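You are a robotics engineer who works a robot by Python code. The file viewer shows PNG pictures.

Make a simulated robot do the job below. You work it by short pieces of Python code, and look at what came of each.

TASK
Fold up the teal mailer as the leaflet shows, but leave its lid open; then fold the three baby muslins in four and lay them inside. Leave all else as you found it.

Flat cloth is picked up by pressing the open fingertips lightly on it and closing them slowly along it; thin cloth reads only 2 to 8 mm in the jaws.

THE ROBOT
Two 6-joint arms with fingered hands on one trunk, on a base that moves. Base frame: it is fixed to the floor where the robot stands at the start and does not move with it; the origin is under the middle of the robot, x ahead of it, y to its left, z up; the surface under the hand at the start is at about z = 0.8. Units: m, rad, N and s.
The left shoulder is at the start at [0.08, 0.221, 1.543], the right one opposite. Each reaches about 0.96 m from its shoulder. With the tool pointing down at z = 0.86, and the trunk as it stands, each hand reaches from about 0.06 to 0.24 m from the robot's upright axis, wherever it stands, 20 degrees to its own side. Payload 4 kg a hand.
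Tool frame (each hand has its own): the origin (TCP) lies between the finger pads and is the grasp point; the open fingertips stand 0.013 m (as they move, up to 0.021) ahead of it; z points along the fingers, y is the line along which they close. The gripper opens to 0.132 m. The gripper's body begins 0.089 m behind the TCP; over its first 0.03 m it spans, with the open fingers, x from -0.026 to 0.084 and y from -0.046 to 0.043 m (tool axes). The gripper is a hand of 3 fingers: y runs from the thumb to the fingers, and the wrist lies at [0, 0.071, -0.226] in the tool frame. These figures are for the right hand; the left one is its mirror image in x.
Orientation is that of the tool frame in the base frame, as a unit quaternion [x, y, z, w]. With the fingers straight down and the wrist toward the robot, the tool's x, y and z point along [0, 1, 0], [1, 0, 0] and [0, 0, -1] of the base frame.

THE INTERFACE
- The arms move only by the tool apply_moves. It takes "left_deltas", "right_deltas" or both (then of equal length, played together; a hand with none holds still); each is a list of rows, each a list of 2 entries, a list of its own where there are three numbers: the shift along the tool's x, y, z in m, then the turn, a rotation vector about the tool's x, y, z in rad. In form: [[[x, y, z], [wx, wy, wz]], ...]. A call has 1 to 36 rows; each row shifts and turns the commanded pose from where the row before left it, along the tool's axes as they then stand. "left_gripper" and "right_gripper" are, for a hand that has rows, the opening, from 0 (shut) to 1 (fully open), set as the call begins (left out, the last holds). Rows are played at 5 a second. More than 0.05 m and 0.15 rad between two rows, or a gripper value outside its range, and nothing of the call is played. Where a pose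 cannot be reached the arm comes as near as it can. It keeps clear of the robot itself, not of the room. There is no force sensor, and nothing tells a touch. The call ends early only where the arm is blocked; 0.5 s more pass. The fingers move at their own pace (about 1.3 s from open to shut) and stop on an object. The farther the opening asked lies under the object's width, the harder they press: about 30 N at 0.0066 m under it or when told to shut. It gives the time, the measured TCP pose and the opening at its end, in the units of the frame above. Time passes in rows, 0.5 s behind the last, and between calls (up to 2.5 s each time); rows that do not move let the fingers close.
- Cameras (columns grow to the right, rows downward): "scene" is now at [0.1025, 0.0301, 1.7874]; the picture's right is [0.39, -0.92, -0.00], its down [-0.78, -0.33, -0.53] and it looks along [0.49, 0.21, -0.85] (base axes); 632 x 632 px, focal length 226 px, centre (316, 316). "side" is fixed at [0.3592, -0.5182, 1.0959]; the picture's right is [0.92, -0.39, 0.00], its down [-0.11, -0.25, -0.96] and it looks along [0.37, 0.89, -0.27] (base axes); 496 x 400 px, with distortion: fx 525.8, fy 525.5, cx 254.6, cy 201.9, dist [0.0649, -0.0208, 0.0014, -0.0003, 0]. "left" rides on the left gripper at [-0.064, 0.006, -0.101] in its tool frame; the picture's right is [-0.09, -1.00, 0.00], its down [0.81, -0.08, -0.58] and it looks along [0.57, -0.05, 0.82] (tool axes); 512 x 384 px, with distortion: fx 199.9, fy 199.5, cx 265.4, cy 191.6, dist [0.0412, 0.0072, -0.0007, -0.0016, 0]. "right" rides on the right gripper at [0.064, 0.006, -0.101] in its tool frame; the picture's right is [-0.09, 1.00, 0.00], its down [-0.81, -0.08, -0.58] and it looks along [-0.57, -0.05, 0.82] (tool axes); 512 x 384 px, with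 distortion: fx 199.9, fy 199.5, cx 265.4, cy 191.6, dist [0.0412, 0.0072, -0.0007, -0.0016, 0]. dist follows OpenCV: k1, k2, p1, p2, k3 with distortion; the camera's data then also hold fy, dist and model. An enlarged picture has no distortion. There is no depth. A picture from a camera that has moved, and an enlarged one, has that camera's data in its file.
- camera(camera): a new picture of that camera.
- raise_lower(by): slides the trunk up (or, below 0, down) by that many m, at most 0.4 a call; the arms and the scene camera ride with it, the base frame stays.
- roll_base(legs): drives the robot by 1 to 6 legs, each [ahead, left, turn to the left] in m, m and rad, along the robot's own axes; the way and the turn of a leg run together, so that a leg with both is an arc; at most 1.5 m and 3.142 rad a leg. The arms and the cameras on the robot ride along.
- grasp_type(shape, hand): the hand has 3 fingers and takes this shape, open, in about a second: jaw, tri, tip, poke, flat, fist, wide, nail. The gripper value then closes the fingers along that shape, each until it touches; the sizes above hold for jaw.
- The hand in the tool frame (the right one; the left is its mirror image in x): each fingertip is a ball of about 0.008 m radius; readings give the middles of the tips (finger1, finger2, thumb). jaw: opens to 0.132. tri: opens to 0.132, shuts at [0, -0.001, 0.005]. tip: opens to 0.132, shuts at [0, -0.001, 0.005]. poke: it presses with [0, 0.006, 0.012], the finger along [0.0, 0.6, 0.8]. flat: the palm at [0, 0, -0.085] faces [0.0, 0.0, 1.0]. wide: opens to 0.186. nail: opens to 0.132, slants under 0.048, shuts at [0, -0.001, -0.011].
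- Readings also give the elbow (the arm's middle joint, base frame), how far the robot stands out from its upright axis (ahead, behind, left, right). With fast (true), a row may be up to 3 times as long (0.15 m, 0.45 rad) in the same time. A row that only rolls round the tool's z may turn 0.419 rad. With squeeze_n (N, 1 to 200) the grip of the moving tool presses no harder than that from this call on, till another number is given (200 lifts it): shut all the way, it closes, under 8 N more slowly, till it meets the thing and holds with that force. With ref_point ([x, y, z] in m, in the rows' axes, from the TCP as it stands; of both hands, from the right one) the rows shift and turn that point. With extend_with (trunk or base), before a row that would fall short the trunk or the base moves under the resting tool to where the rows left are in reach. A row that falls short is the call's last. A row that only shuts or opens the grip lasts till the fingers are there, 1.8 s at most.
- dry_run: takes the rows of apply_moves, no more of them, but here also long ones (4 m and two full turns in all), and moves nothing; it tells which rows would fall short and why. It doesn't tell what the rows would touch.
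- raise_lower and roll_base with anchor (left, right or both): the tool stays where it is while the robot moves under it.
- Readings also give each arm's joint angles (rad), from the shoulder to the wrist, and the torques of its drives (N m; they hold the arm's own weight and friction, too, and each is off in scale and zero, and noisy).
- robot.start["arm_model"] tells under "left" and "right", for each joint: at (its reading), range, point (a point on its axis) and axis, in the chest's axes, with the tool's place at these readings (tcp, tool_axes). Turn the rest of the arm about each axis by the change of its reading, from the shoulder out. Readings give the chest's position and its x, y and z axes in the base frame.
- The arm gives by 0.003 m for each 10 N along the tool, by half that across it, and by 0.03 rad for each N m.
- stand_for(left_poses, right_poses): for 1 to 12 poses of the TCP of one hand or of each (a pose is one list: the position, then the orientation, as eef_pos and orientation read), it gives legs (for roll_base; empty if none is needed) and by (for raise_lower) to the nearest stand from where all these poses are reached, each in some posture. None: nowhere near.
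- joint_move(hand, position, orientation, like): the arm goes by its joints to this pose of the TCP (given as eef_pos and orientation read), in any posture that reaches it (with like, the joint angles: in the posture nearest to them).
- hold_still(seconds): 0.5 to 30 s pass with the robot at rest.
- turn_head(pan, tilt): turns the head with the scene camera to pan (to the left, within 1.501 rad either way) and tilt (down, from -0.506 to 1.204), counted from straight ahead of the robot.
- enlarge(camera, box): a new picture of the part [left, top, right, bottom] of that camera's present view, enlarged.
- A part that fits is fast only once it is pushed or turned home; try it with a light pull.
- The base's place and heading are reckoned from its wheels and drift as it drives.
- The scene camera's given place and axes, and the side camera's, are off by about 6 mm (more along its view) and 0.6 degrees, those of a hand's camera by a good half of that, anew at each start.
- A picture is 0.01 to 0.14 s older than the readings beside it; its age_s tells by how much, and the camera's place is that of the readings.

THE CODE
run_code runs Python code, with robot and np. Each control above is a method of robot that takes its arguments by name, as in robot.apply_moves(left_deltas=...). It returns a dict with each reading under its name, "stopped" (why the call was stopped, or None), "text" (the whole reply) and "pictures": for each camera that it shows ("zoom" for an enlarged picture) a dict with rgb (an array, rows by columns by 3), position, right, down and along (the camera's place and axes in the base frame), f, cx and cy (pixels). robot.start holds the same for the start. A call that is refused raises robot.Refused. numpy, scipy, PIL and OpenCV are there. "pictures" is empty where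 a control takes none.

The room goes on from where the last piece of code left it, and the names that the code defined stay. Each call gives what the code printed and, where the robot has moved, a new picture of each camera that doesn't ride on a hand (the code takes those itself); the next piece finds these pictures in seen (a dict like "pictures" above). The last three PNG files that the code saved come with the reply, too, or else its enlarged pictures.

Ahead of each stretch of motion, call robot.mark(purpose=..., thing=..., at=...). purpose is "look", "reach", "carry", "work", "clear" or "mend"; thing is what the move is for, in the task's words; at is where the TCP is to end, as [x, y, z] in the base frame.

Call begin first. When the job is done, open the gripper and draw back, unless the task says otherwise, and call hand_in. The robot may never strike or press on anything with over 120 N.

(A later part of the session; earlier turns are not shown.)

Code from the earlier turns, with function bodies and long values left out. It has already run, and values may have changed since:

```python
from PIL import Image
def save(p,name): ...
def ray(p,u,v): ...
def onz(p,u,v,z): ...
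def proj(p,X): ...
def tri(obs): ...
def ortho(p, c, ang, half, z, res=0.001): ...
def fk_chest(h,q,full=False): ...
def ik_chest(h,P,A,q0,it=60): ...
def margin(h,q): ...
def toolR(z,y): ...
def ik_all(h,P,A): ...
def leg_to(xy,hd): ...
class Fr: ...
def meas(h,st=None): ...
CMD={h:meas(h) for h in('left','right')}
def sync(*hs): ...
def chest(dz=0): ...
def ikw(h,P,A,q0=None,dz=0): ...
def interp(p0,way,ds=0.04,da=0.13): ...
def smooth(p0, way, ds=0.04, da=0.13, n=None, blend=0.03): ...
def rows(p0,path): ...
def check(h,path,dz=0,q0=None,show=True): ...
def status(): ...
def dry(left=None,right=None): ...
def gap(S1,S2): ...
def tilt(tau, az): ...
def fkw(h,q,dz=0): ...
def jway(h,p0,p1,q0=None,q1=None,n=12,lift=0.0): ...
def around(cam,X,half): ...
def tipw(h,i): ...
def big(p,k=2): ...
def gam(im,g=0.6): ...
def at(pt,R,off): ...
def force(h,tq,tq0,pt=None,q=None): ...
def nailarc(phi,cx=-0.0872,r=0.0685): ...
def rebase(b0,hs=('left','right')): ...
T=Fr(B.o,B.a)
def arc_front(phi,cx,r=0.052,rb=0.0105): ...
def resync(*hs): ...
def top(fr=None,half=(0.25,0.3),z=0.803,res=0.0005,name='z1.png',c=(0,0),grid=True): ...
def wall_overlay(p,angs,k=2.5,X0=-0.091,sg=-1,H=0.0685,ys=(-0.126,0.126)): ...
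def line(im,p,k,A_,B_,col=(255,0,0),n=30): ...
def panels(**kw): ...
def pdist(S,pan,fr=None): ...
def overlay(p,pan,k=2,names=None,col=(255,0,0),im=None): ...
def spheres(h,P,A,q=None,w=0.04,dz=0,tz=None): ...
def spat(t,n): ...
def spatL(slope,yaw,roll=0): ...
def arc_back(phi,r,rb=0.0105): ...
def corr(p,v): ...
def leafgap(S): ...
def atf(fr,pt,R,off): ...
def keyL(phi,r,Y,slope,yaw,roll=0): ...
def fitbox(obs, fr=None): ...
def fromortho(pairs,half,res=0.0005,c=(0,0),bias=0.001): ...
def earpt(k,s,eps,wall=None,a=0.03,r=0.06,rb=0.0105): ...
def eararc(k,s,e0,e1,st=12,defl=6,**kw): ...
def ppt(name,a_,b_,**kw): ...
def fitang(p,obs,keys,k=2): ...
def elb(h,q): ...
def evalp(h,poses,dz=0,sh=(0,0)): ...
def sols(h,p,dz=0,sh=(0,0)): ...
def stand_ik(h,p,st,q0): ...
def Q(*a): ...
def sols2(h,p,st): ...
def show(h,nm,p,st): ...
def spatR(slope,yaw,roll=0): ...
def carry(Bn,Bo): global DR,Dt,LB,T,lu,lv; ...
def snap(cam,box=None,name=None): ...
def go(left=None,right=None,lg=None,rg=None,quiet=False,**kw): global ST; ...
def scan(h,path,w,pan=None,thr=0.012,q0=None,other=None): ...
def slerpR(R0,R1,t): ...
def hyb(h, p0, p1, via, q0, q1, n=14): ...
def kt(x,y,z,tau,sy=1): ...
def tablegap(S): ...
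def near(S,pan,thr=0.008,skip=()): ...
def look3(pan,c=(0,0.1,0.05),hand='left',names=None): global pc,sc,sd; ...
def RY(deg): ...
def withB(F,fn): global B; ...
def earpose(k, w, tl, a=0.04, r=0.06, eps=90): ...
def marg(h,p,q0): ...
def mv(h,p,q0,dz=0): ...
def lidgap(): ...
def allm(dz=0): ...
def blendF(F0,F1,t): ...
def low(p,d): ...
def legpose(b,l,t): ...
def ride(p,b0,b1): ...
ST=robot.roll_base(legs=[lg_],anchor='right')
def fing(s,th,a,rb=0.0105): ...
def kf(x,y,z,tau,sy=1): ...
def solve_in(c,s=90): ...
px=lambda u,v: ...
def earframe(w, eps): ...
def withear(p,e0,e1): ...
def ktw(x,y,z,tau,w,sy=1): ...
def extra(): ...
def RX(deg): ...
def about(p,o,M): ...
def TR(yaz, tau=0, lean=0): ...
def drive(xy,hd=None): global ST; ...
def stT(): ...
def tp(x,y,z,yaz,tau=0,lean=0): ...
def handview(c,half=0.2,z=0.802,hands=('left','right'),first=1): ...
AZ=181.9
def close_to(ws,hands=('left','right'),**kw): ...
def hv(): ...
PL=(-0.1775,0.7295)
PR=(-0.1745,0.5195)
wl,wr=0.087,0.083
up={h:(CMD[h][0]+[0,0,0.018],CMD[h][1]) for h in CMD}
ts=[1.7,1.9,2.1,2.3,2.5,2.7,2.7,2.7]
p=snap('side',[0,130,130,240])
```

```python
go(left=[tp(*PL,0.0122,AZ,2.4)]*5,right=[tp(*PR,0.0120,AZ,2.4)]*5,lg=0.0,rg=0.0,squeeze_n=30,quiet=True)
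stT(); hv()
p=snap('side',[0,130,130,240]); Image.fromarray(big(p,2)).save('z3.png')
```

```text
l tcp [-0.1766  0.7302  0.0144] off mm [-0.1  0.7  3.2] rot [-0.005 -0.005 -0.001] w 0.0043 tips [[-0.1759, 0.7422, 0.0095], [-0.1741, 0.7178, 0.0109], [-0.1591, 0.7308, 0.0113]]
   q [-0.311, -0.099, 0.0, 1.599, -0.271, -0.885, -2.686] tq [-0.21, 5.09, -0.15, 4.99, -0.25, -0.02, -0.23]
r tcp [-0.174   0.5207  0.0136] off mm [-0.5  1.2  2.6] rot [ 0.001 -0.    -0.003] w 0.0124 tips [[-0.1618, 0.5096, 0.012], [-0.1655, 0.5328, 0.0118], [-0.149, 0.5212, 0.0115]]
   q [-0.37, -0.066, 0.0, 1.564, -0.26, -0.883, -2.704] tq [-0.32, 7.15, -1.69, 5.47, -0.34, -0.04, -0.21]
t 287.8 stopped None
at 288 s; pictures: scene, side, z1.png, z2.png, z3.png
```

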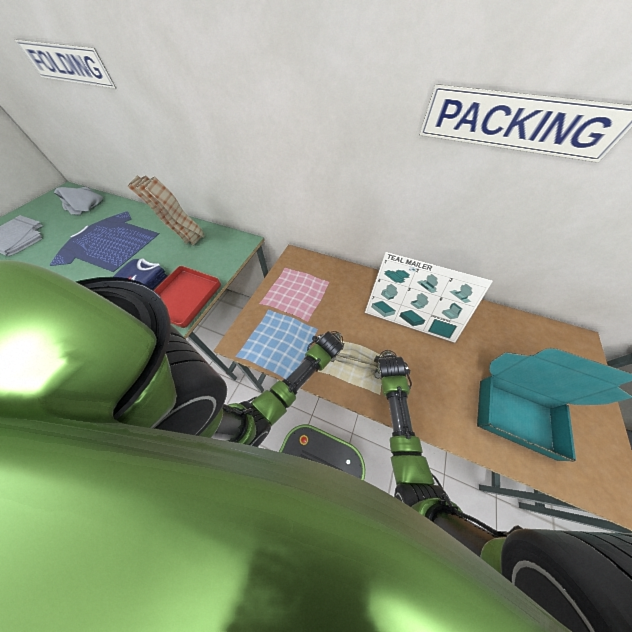

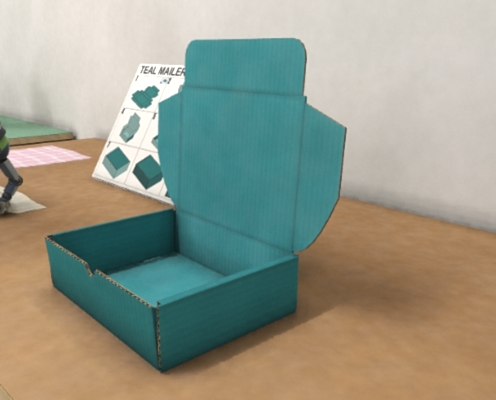

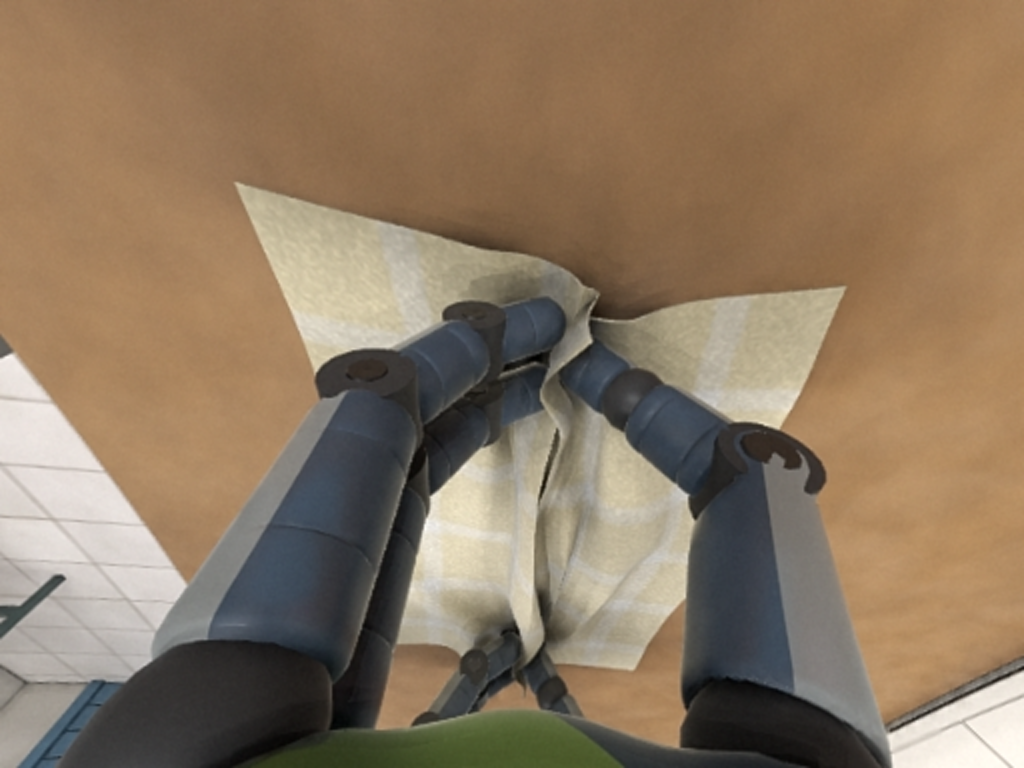

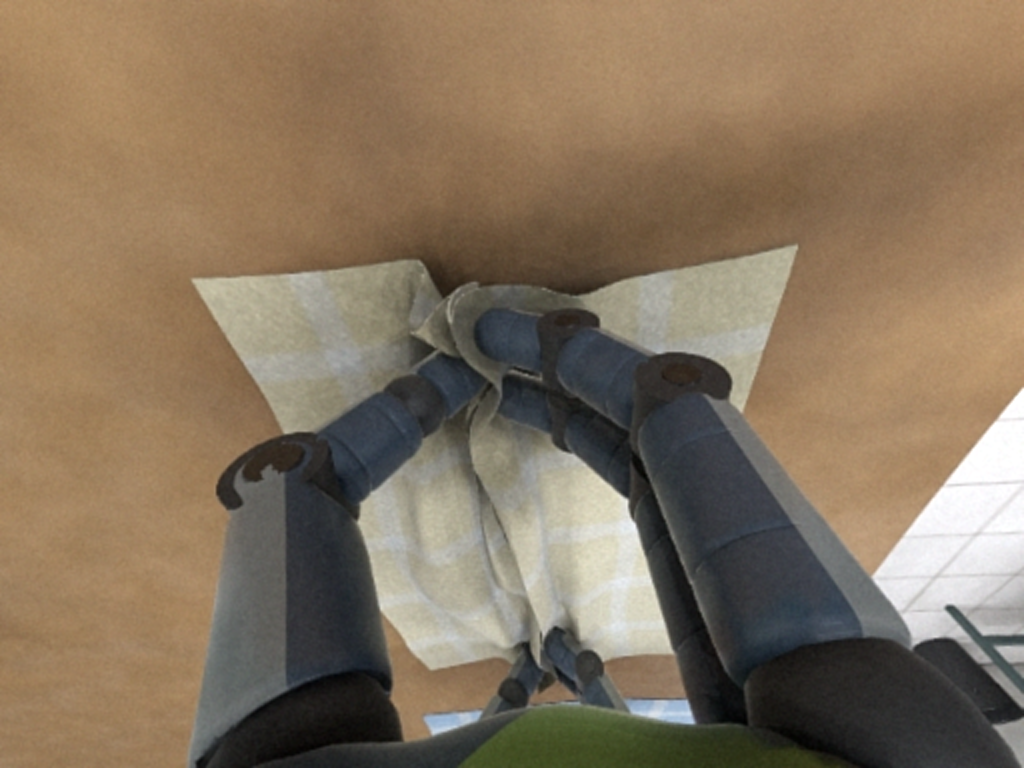

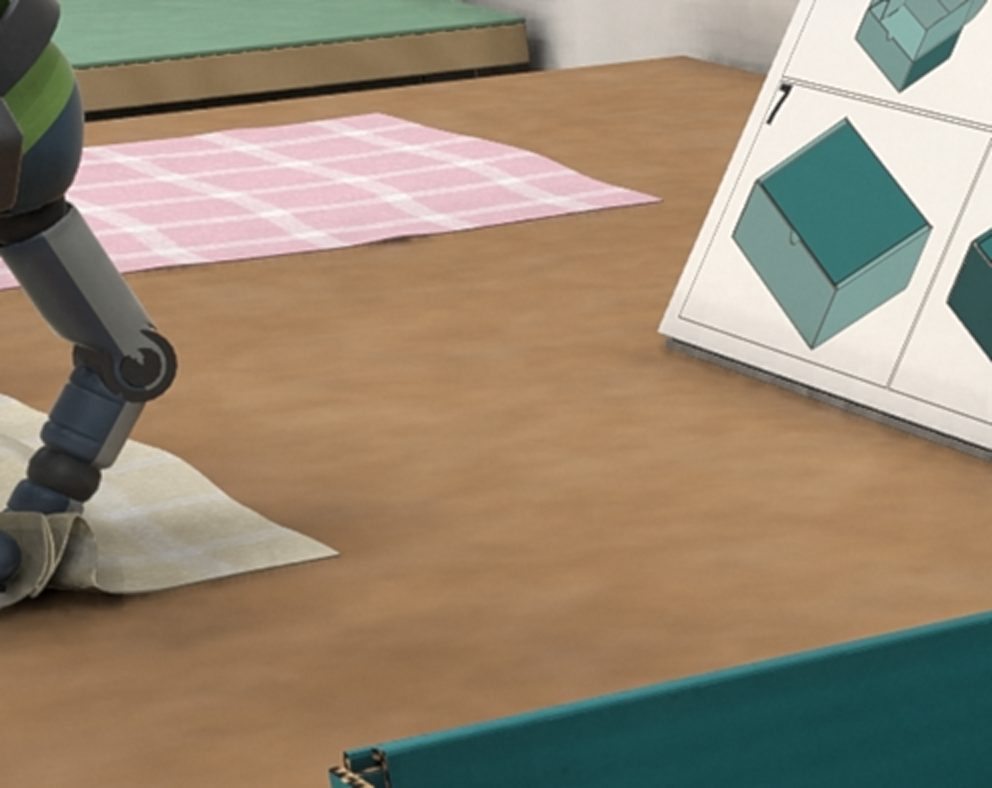

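```python
handview((-0.17,0.625))
p=top(T,half=(0.2,0.2),z=0.802,res=0.0005,name='z3.png',c=(-0.17,0.625))
```

```text
at 288 s; pictures: z1.png, z2.png, z3.png
```

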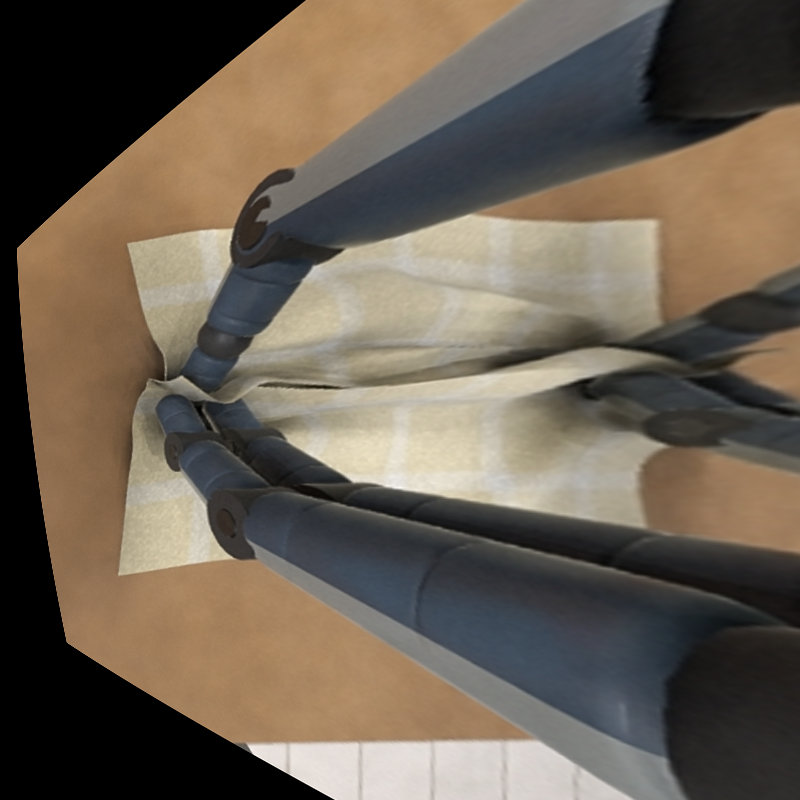

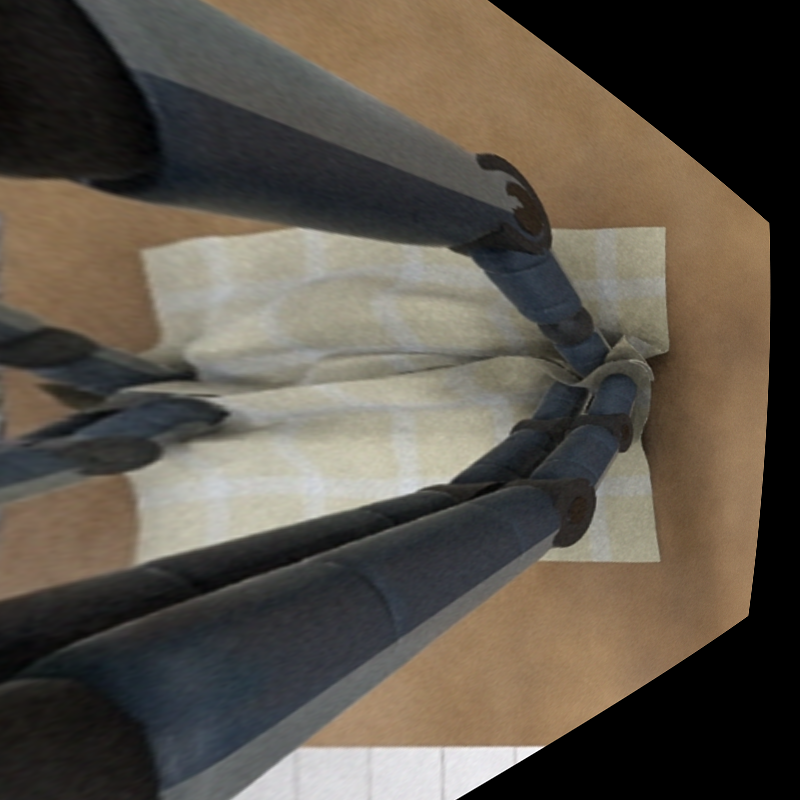

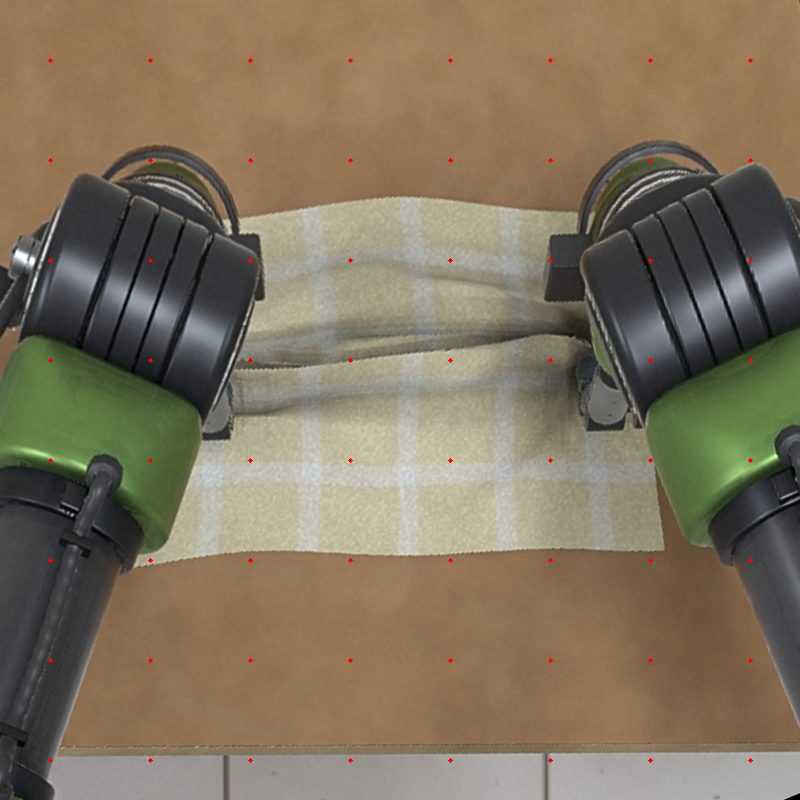

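```python
ts=[2.3,2.1,1.9,1.7,1.5,1.5]
robot.mark(purpose='mend',thing='yellow muslin, spread it flat again',at=CMD['right'][0].tolist())
go(left=[tp(*PL,0.0118,AZ,t) for t in ts],right=[tp(*PR,0.0116,AZ,t) for t in ts],lg=0.094/0.132,rg=0.092/0.132,quiet=True)
stT(); hv()
p=top(T,half=(0.2,0.2),z=0.802,res=0.0005,name='z3.png',c=(-0.17,0.625))
```

```text
l tcp [-0.1757  0.7311  0.0144] off mm [0.8 1.6 3.6] rot [-0.005 -0.008 -0.001] w 0.0496 tips [[-0.2092, 0.7418, 0.0104], [-0.2098, 0.7174, 0.0101], [-0.1442, 0.7323, 0.0109]]
   q [-0.312, -0.11, 0.0, 1.604, -0.283, -0.864, -2.677] tq [-0.48, 5.06, -0.02, 4.29, -0.2, 0.16, -0.22]
r tcp [-0.1745  0.52    0.012 ] off mm [-1.   0.5  1.4] rot [-0.005  0.002 -0.002] w 0.0369 tips [[-0.1959, 0.5064, 0.0104], [-0.197, 0.5305, 0.0095], [-0.1546, 0.5207, 0.0112]]
   q [-0.375, -0.075, 0.0, 1.566, -0.278, -0.867, -2.691] tq [-0.08, 8.39, -1.1, 6.45, -0.17, 0.47, -0.15]
t 289.6 stopped None
at 291 s; pictures: scene, side, z1.png, z2.png, z3.png
```

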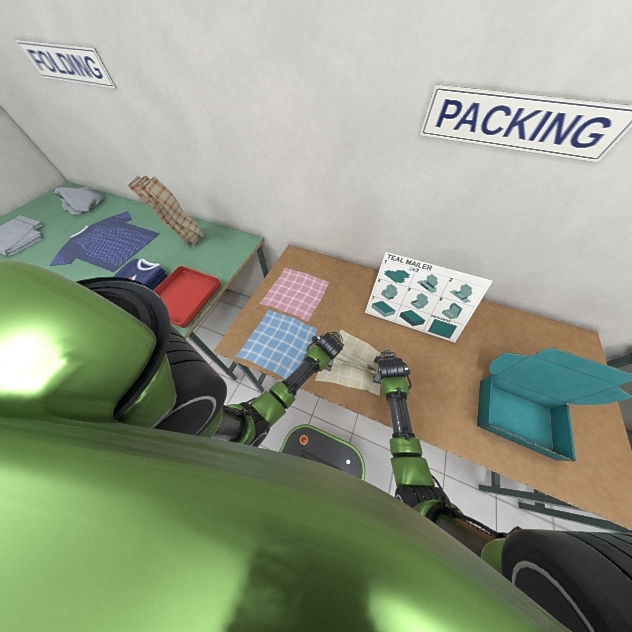

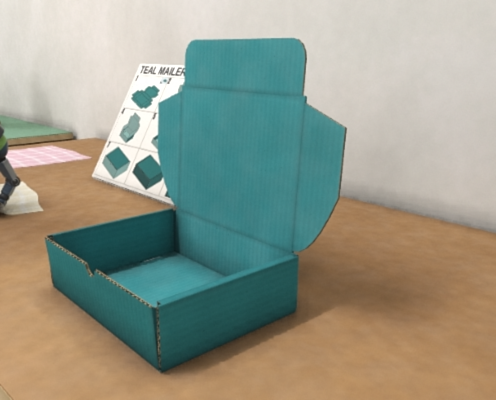

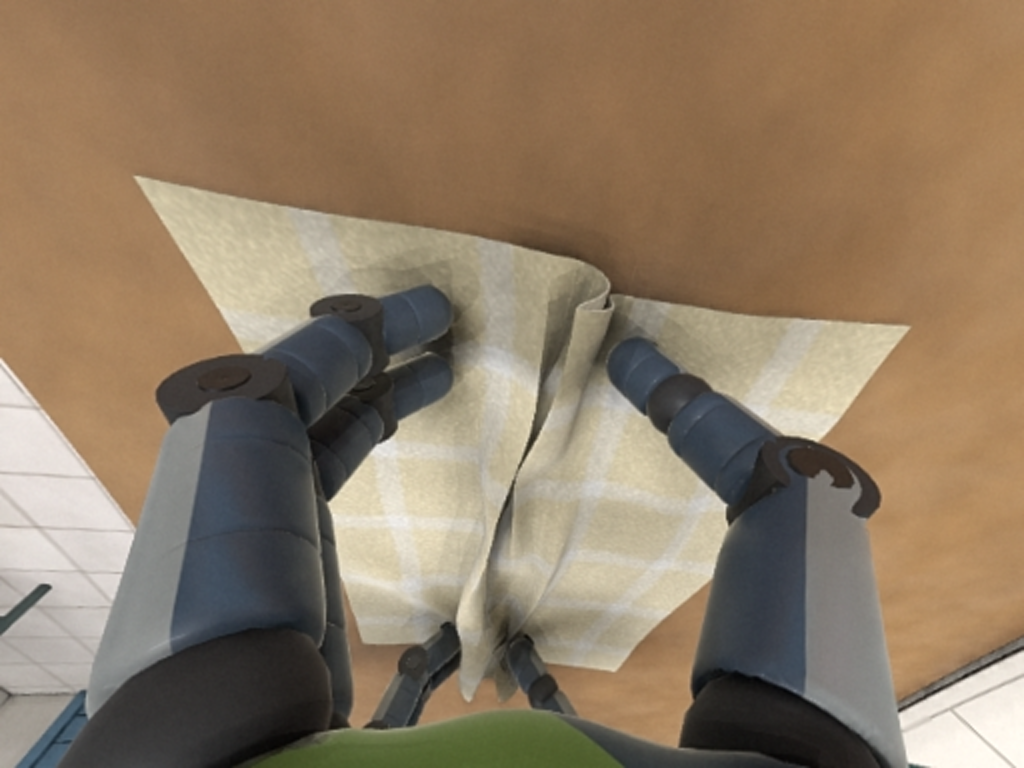

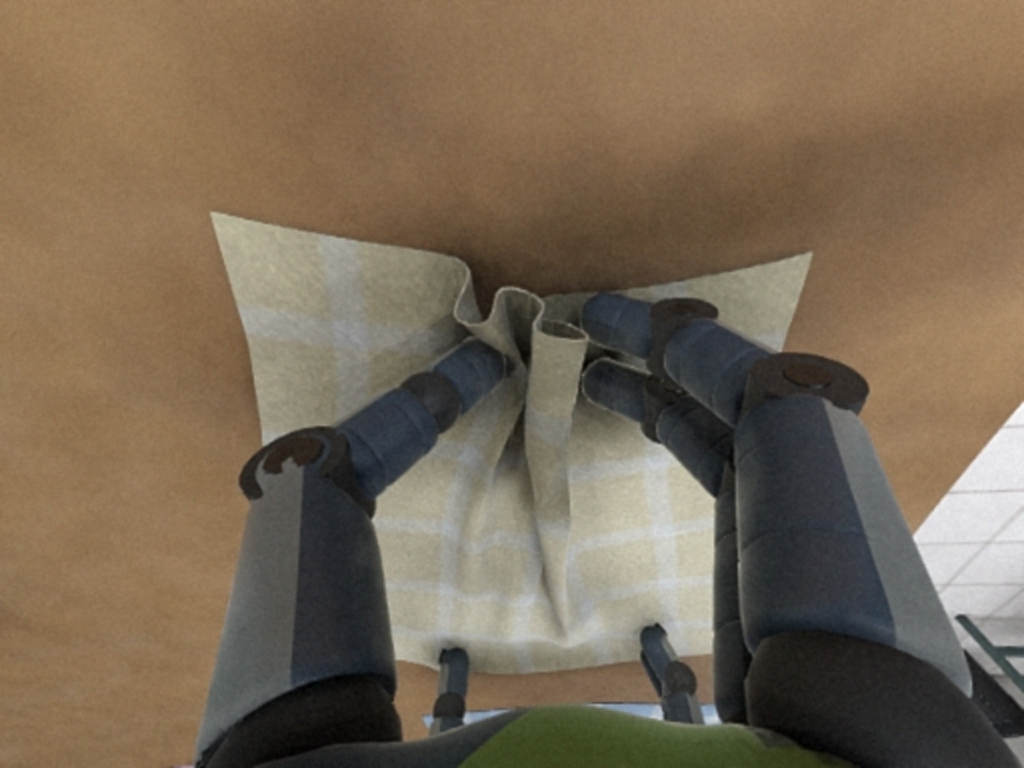

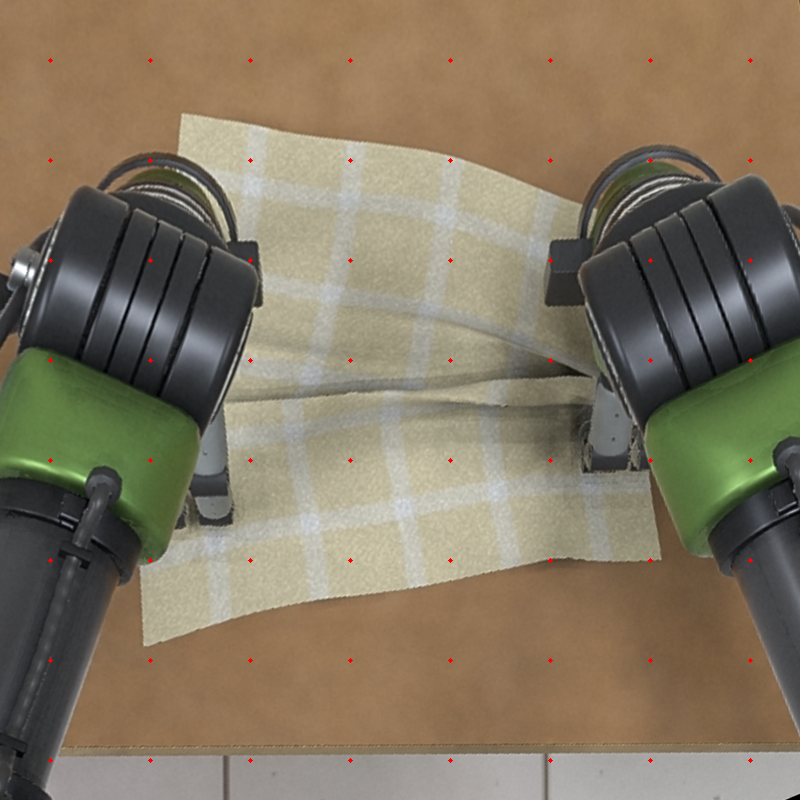

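```python
ST=robot.hold_still(seconds=0.5)
stT(); print(ST['right_fingertips'],ST['left_fingertips']); hv()
p=top(T,half=(0.2,0.2),z=0.802,res=0.0005,name='z3.png',c=(-0.17,0.625))
```

```text
l tcp [-0.176   0.7307  0.0149] off mm [0.5 1.2 4.1] rot [-0.006 -0.014 -0.001] w 0.093 tips [[-0.2305, 0.7411, 0.01], [-0.231, 0.7161, 0.0103], [-0.1216, 0.7319, 0.0096]]
   q [-0.314, -0.112, 0.0, 1.606, -0.286, -0.857, -2.672] tq [-1.22, 3.64, 0.26, 4.15, 0.09, -0.58, -0.12]
r tcp [-0.1747  0.5201  0.0143] off mm [-1.2  0.6  3.7] rot [-0.001 -0.    -0.001] w 0.0273 tips [[-0.1941, 0.5076, 0.0098], [-0.1949, 0.5311, 0.0101], [-0.1546, 0.5207, 0.0105]]
   q [-0.375, -0.075, 0.0, 1.571, -0.276, -0.871, -2.695] tq [-0.4, 7.18, -1.54, 4.32, -0.11, 0.42, -0.04]
t 291.5 stopped None
[[0.0119, 0.0197, 0.005], [-0.0116, 0.0198, 0.0047], [0.0001, -0.0202, 0.0033]] [[-0.0122, 0.0541, 0.0055], [0.0128, 0.0554, 0.0054], [0.0005, -0.0545, 0.0046]]
at 292 s; pictures: scene, side, z1.png, z2.png, z3.png
```

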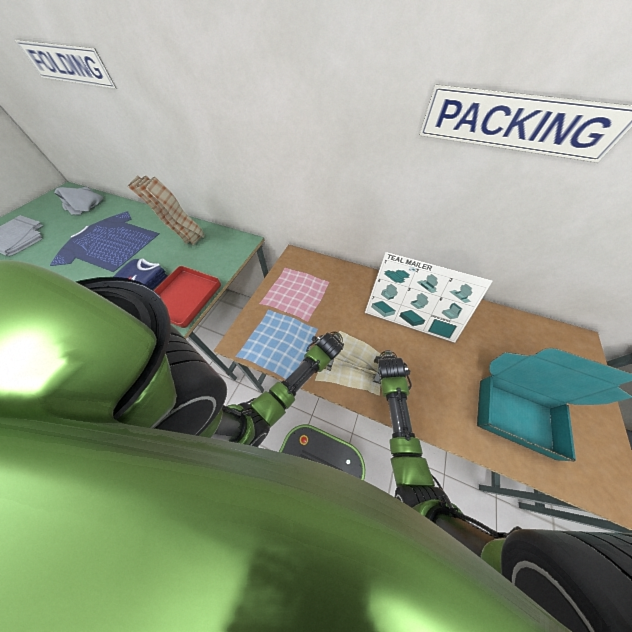

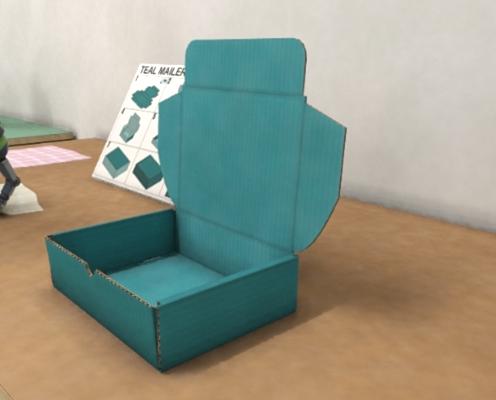

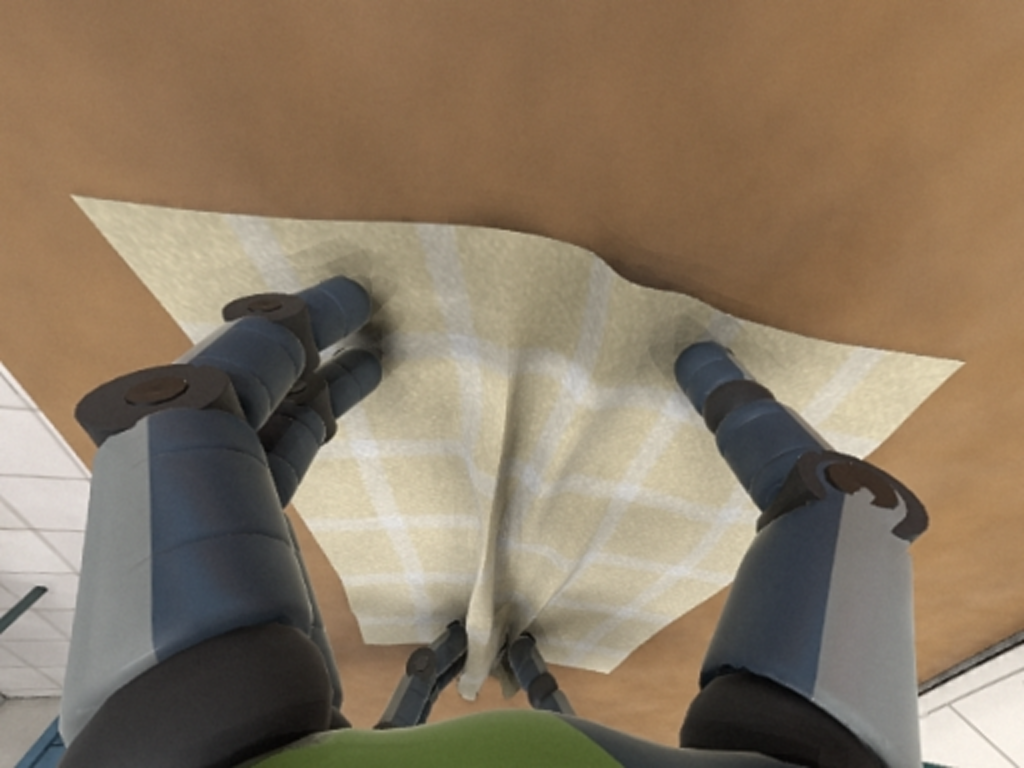

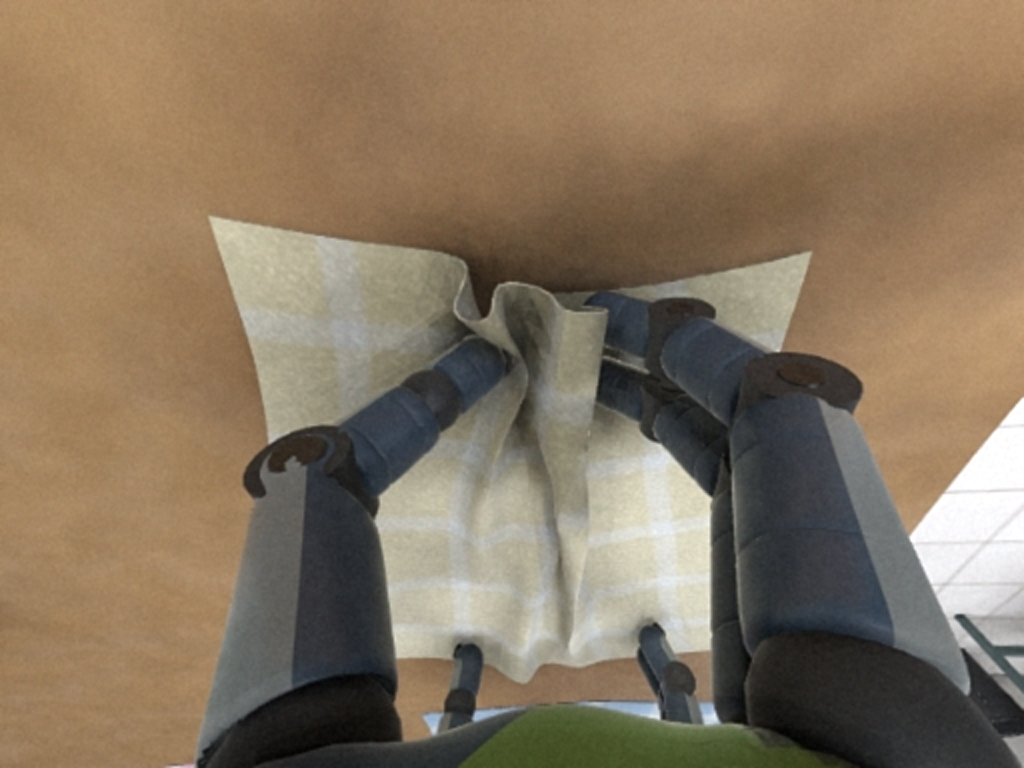

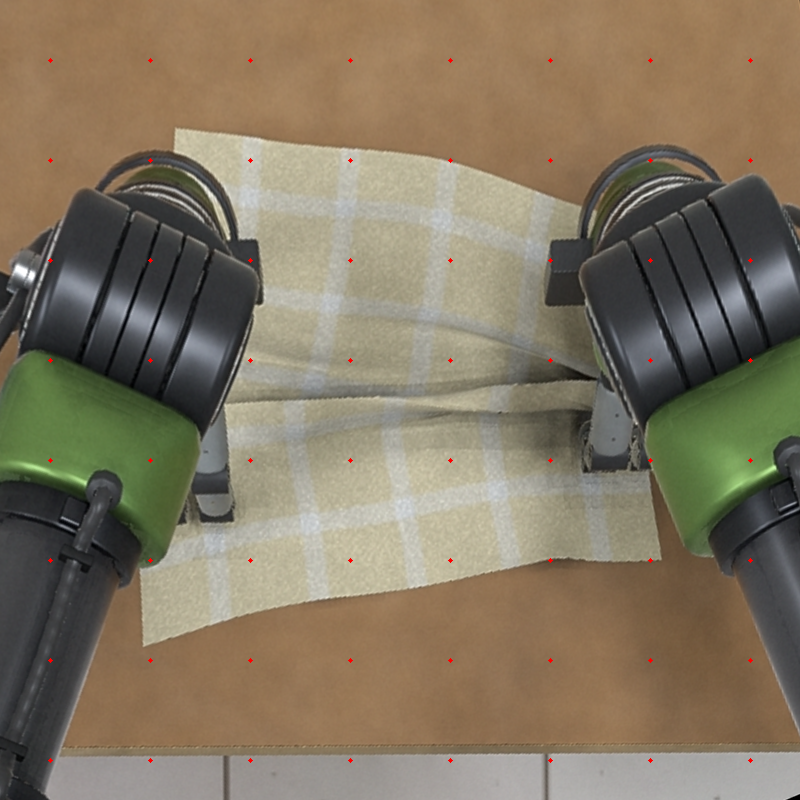

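```python
go(right=[tp(*PR,0.0130,AZ,2.0)]*3+[tp(*PR,0.0128,AZ,1.6)]*3,rg=0.100/0.132,squeeze_n=200,quiet=True)
stT(); print(ST['right_fingertips']); hv()
p=top(T,half=(0.2,0.2),z=0.802,res=0.0005,name='z3.png',c=(-0.17,0.625))
```

```text
l tcp [-0.1773  0.7308  0.0148] off mm [-0.8  1.3  4. ] rot [-0.006 -0.014 -0.001] w 0.0933 tips [[-0.2319, 0.7412, 0.0099], [-0.2324, 0.7162, 0.0102], [-0.1229, 0.732, 0.0095]]
   q [-0.314, -0.113, 0.0, 1.607, -0.288, -0.859, -2.67] tq [-0.36, 5.99, -0.23, 4.34, 0.04, -0.09, -0.22]
r tcp [-0.1748  0.5203  0.0154] off mm [-1.3  0.8  3.6] rot [-0.005 -0.01  -0.001] w 0.0883 tips [[-0.2258, 0.5062, 0.0111], [-0.2272, 0.5302, 0.01], [-0.1237, 0.5219, 0.0094]]
   q [-0.379, -0.08, 0.0, 1.576, -0.284, -0.866, -2.688] tq [-0.9, 7.14, -1.54, 5.27, -0.22, 0.4, -0.05]
t 293.4 stopped None
[[0.0125, 0.0513, 0.0053], [-0.0116, 0.0519, 0.0063], [0.0, -0.0512, 0.0051]]
at 294 s; pictures: scene, side, z1.png, z2.png, z3.png
```

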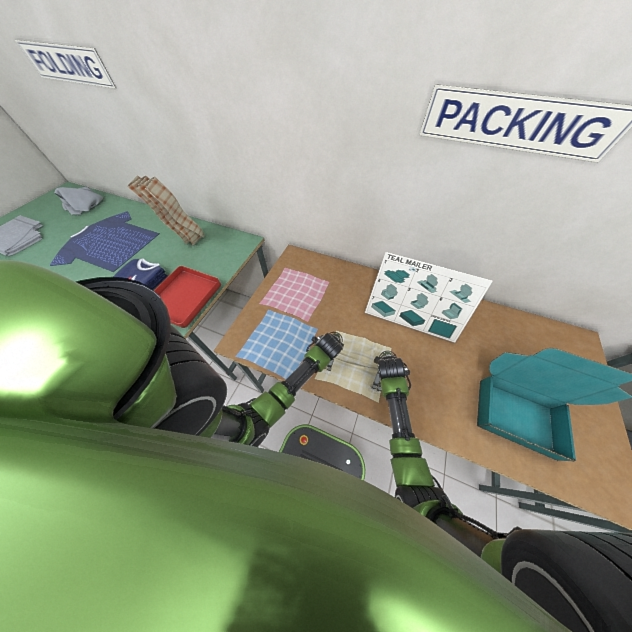

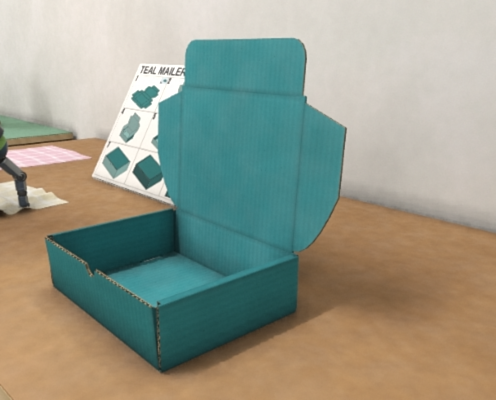

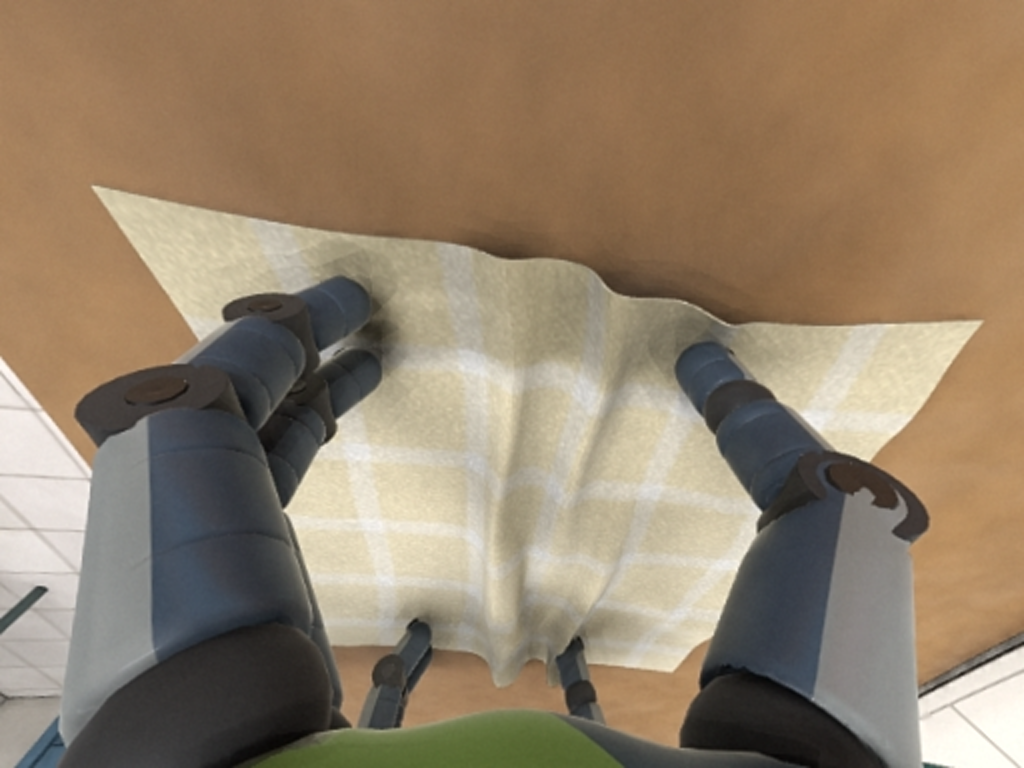

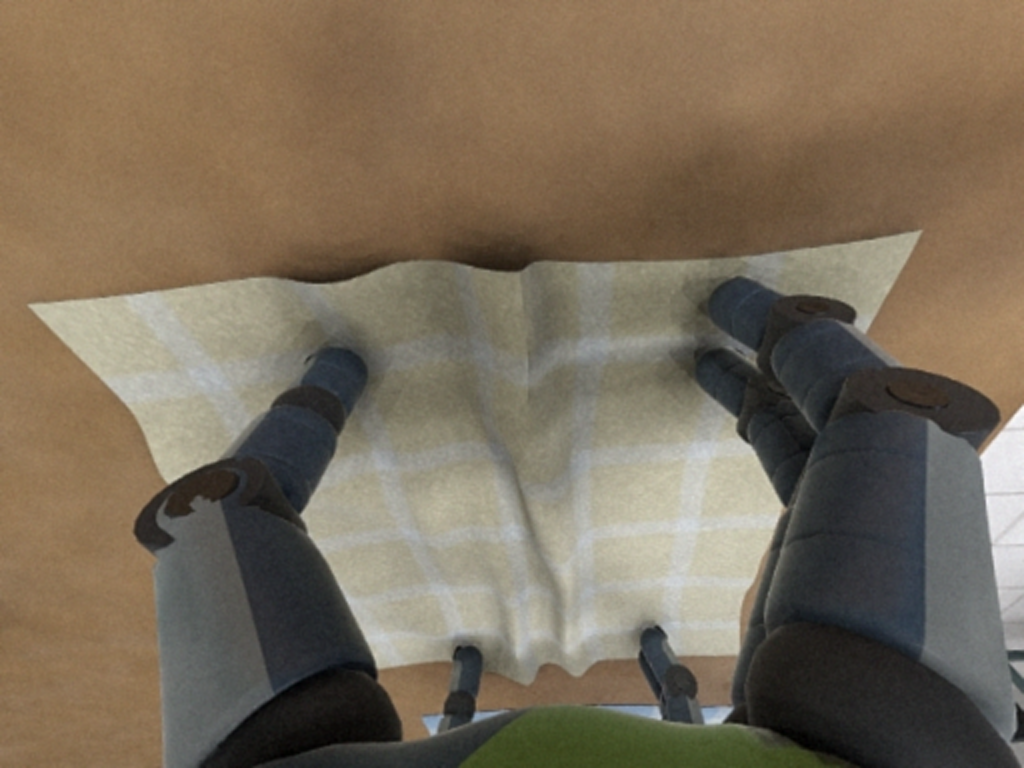

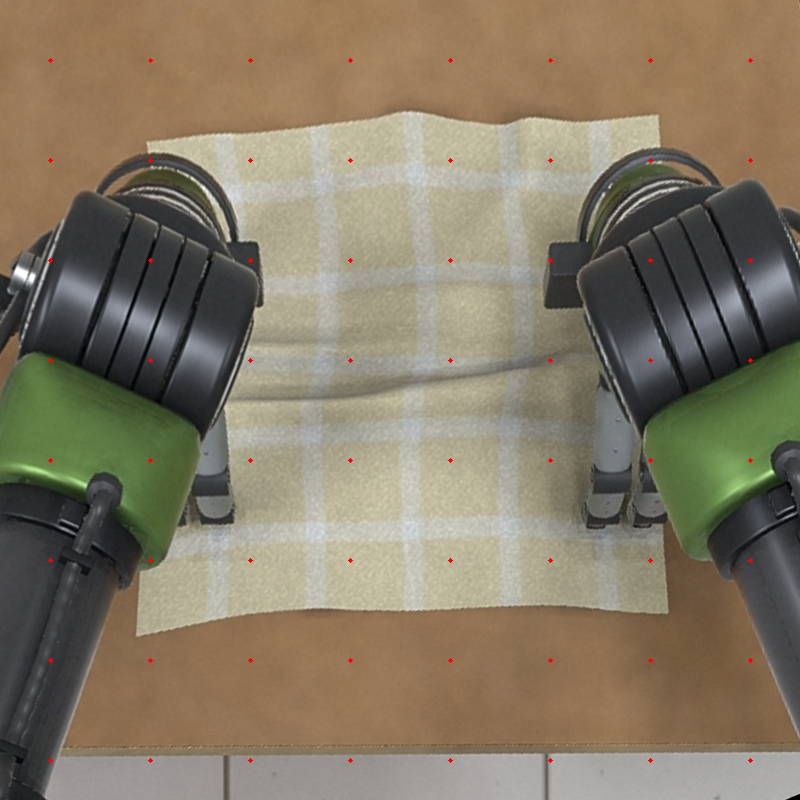

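```python
go(left=[tp(*PL,0.0115,AZ,0.9)]*5,right=[tp(*PR,0.0115,AZ,0.8)]*5,lg=0.126/0.132,rg=0.126/0.132,squeeze_n=200,quiet=True)
stT(); hv()
p=top(T,half=(0.2,0.2),z=0.802,res=0.0005,name='z3.png',c=(-0.17,0.625))
```

```text
l tcp [-0.176   0.7303  0.0162] off mm [0.5 0.8 5.7] rot [-0.002 -0.012 -0.004] w 0.12 tips [[-0.2353, 0.7408, 0.0096], [-0.2326, 0.7165, 0.008], [-0.1126, 0.7326, 0.0089]]
   q [-0.318, -0.115, 0.0, 1.611, -0.295, -0.853, -2.665] tq [-0.13, 2.89, 0.15, 2.75, 0.01, -0.68, -0.26]
r tcp [-0.1739  0.5211  0.015 ] off mm [-0.4  1.6  4.5] rot [-0.001 -0.008 -0.001] w 0.12 tips [[-0.2348, 0.5077, 0.0082], [-0.2362, 0.531, 0.0091], [-0.1076, 0.5239, 0.0088]]
   q [-0.379, -0.084, 0.0, 1.576, -0.288, -0.852, -2.683] tq [0.07, 4.71, -1.24, 3.36, -0.11, -0.39, -0.19]
t 295.6 stopped None
at 296 s; pictures: scene, side, z1.png, z2.png, z3.png
```

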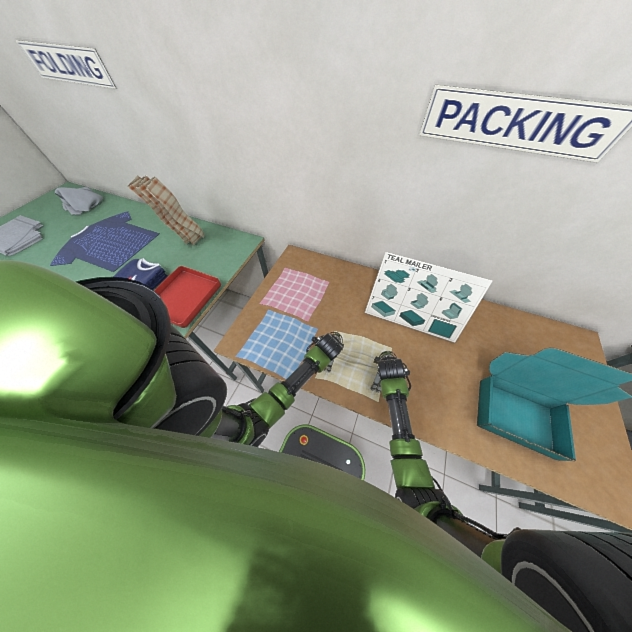

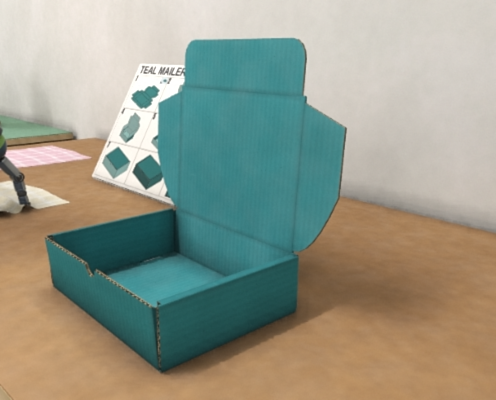

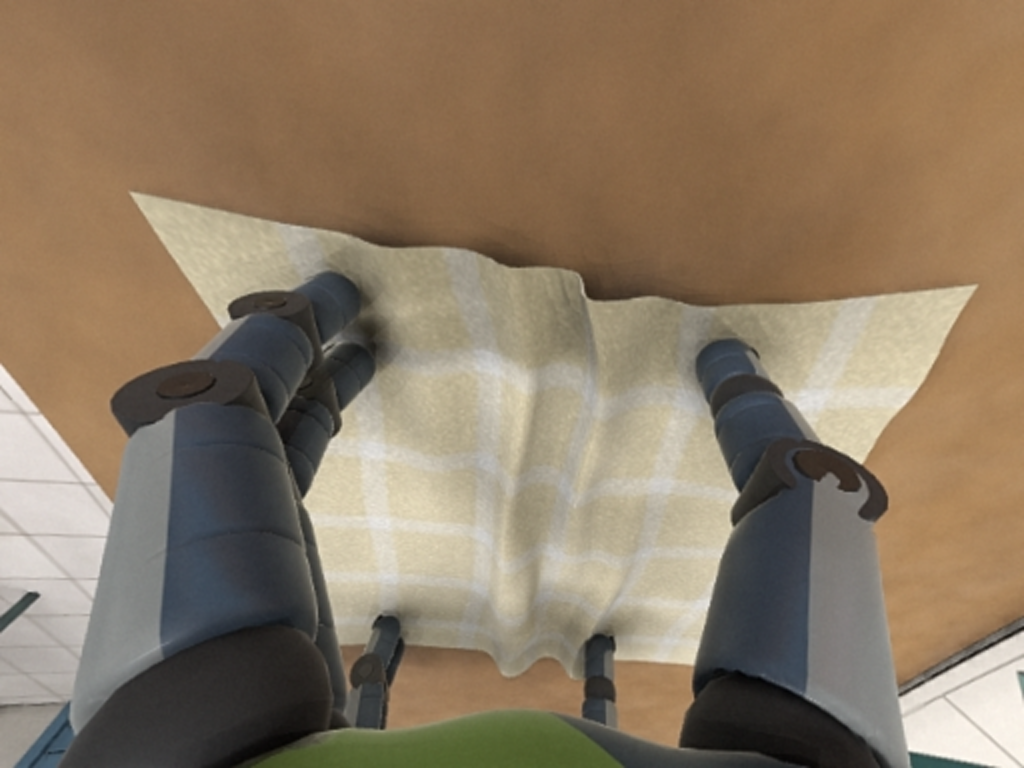

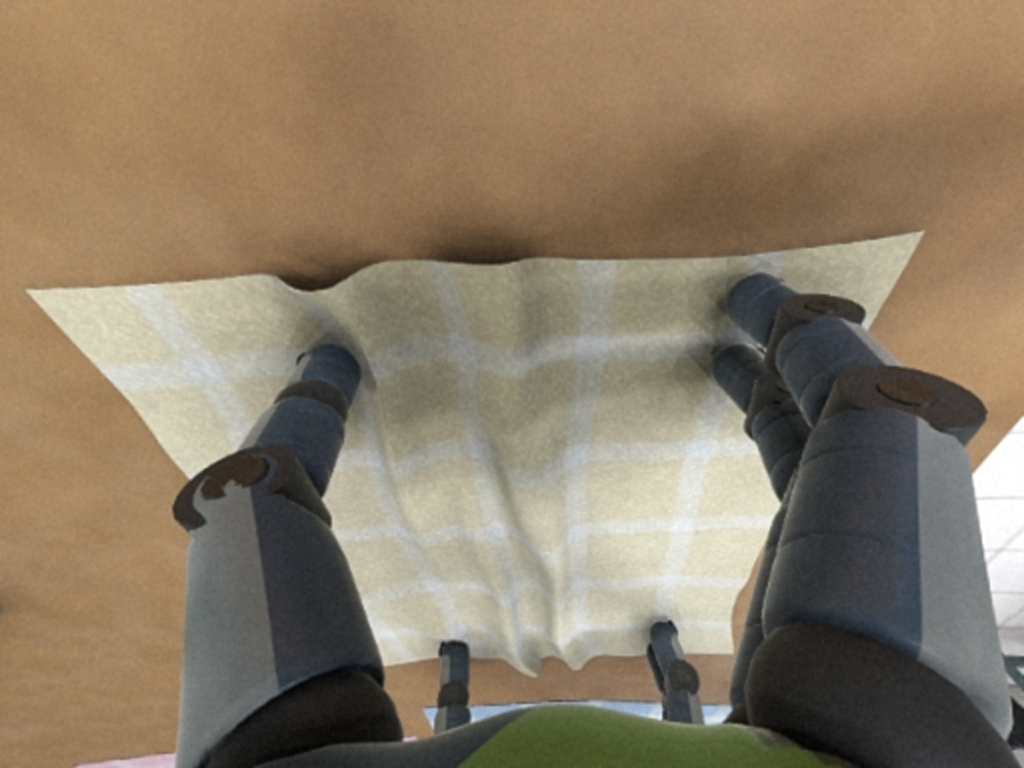

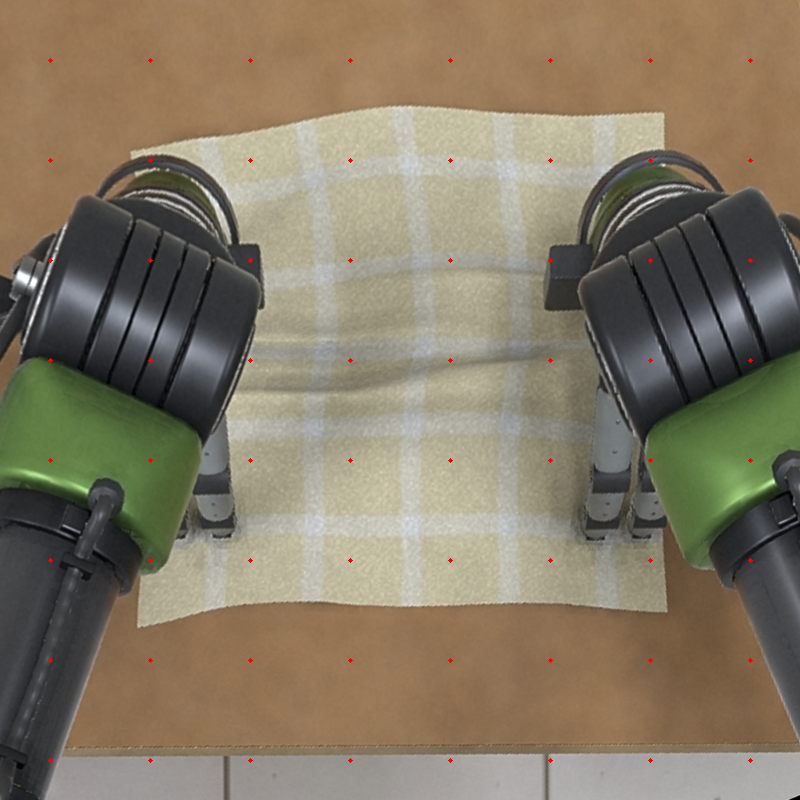

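```python
robot.mark(purpose='mend',thing='yellow muslin, pinch along its middle',at=tp(-0.15,0.52,0.012,AZ)[0].tolist())
go(left=[tp(*PL,0.026,AZ,1.5)],right=[tp(*PR,0.026,AZ,1.5)],quiet=True)
go(left=interp(CMD['left'],[tp(-0.16,0.729,0.042,AZ,2.2)],0.008),right=interp(CMD['right'],[tp(-0.152,0.52,0.042,AZ,2.2)],0.008),lg=0.04/0.132,rg=0.036/0.132,quiet=True)
stT(); hv()
p=top(T,half=(0.2,0.2),z=0.802,res=0.0005,name='z3.png',c=(-0.17,0.625))
```

```text
l tcp [-0.16    0.7307  0.0417] off mm [-1.   1.7  0.7] rot [-0.004 -0.003 -0.002] w 0.0477 tips [[-0.1925, 0.7413, 0.0377], [-0.1918, 0.7181, 0.0384], [-0.1269, 0.7321, 0.0368]]
   q [-0.297, -0.072, 0.0, 1.651, -0.244, -0.955, -2.731] tq [-1.2, 9.04, 0.35, 7.96, -0.31, 0.35, -0.12]
r tcp [-0.1522  0.5203  0.0417] off mm [-1.2  0.3  0.7] rot [-0.001 -0.001 -0.001] w 0.0415 tips [[-0.1806, 0.5067, 0.0374], [-0.1834, 0.5313, 0.0372], [-0.1223, 0.5213, 0.0356]]
   q [-0.353, -0.026, 0.0, 1.604, -0.237, -0.953, -2.752] tq [-0.59, 10.57, -1.52, 7.11, -0.27, 0.43, -0.11]
t 298.2 stopped None
at 298 s; pictures: scene, side, z1.png, z2.png, z3.png
```

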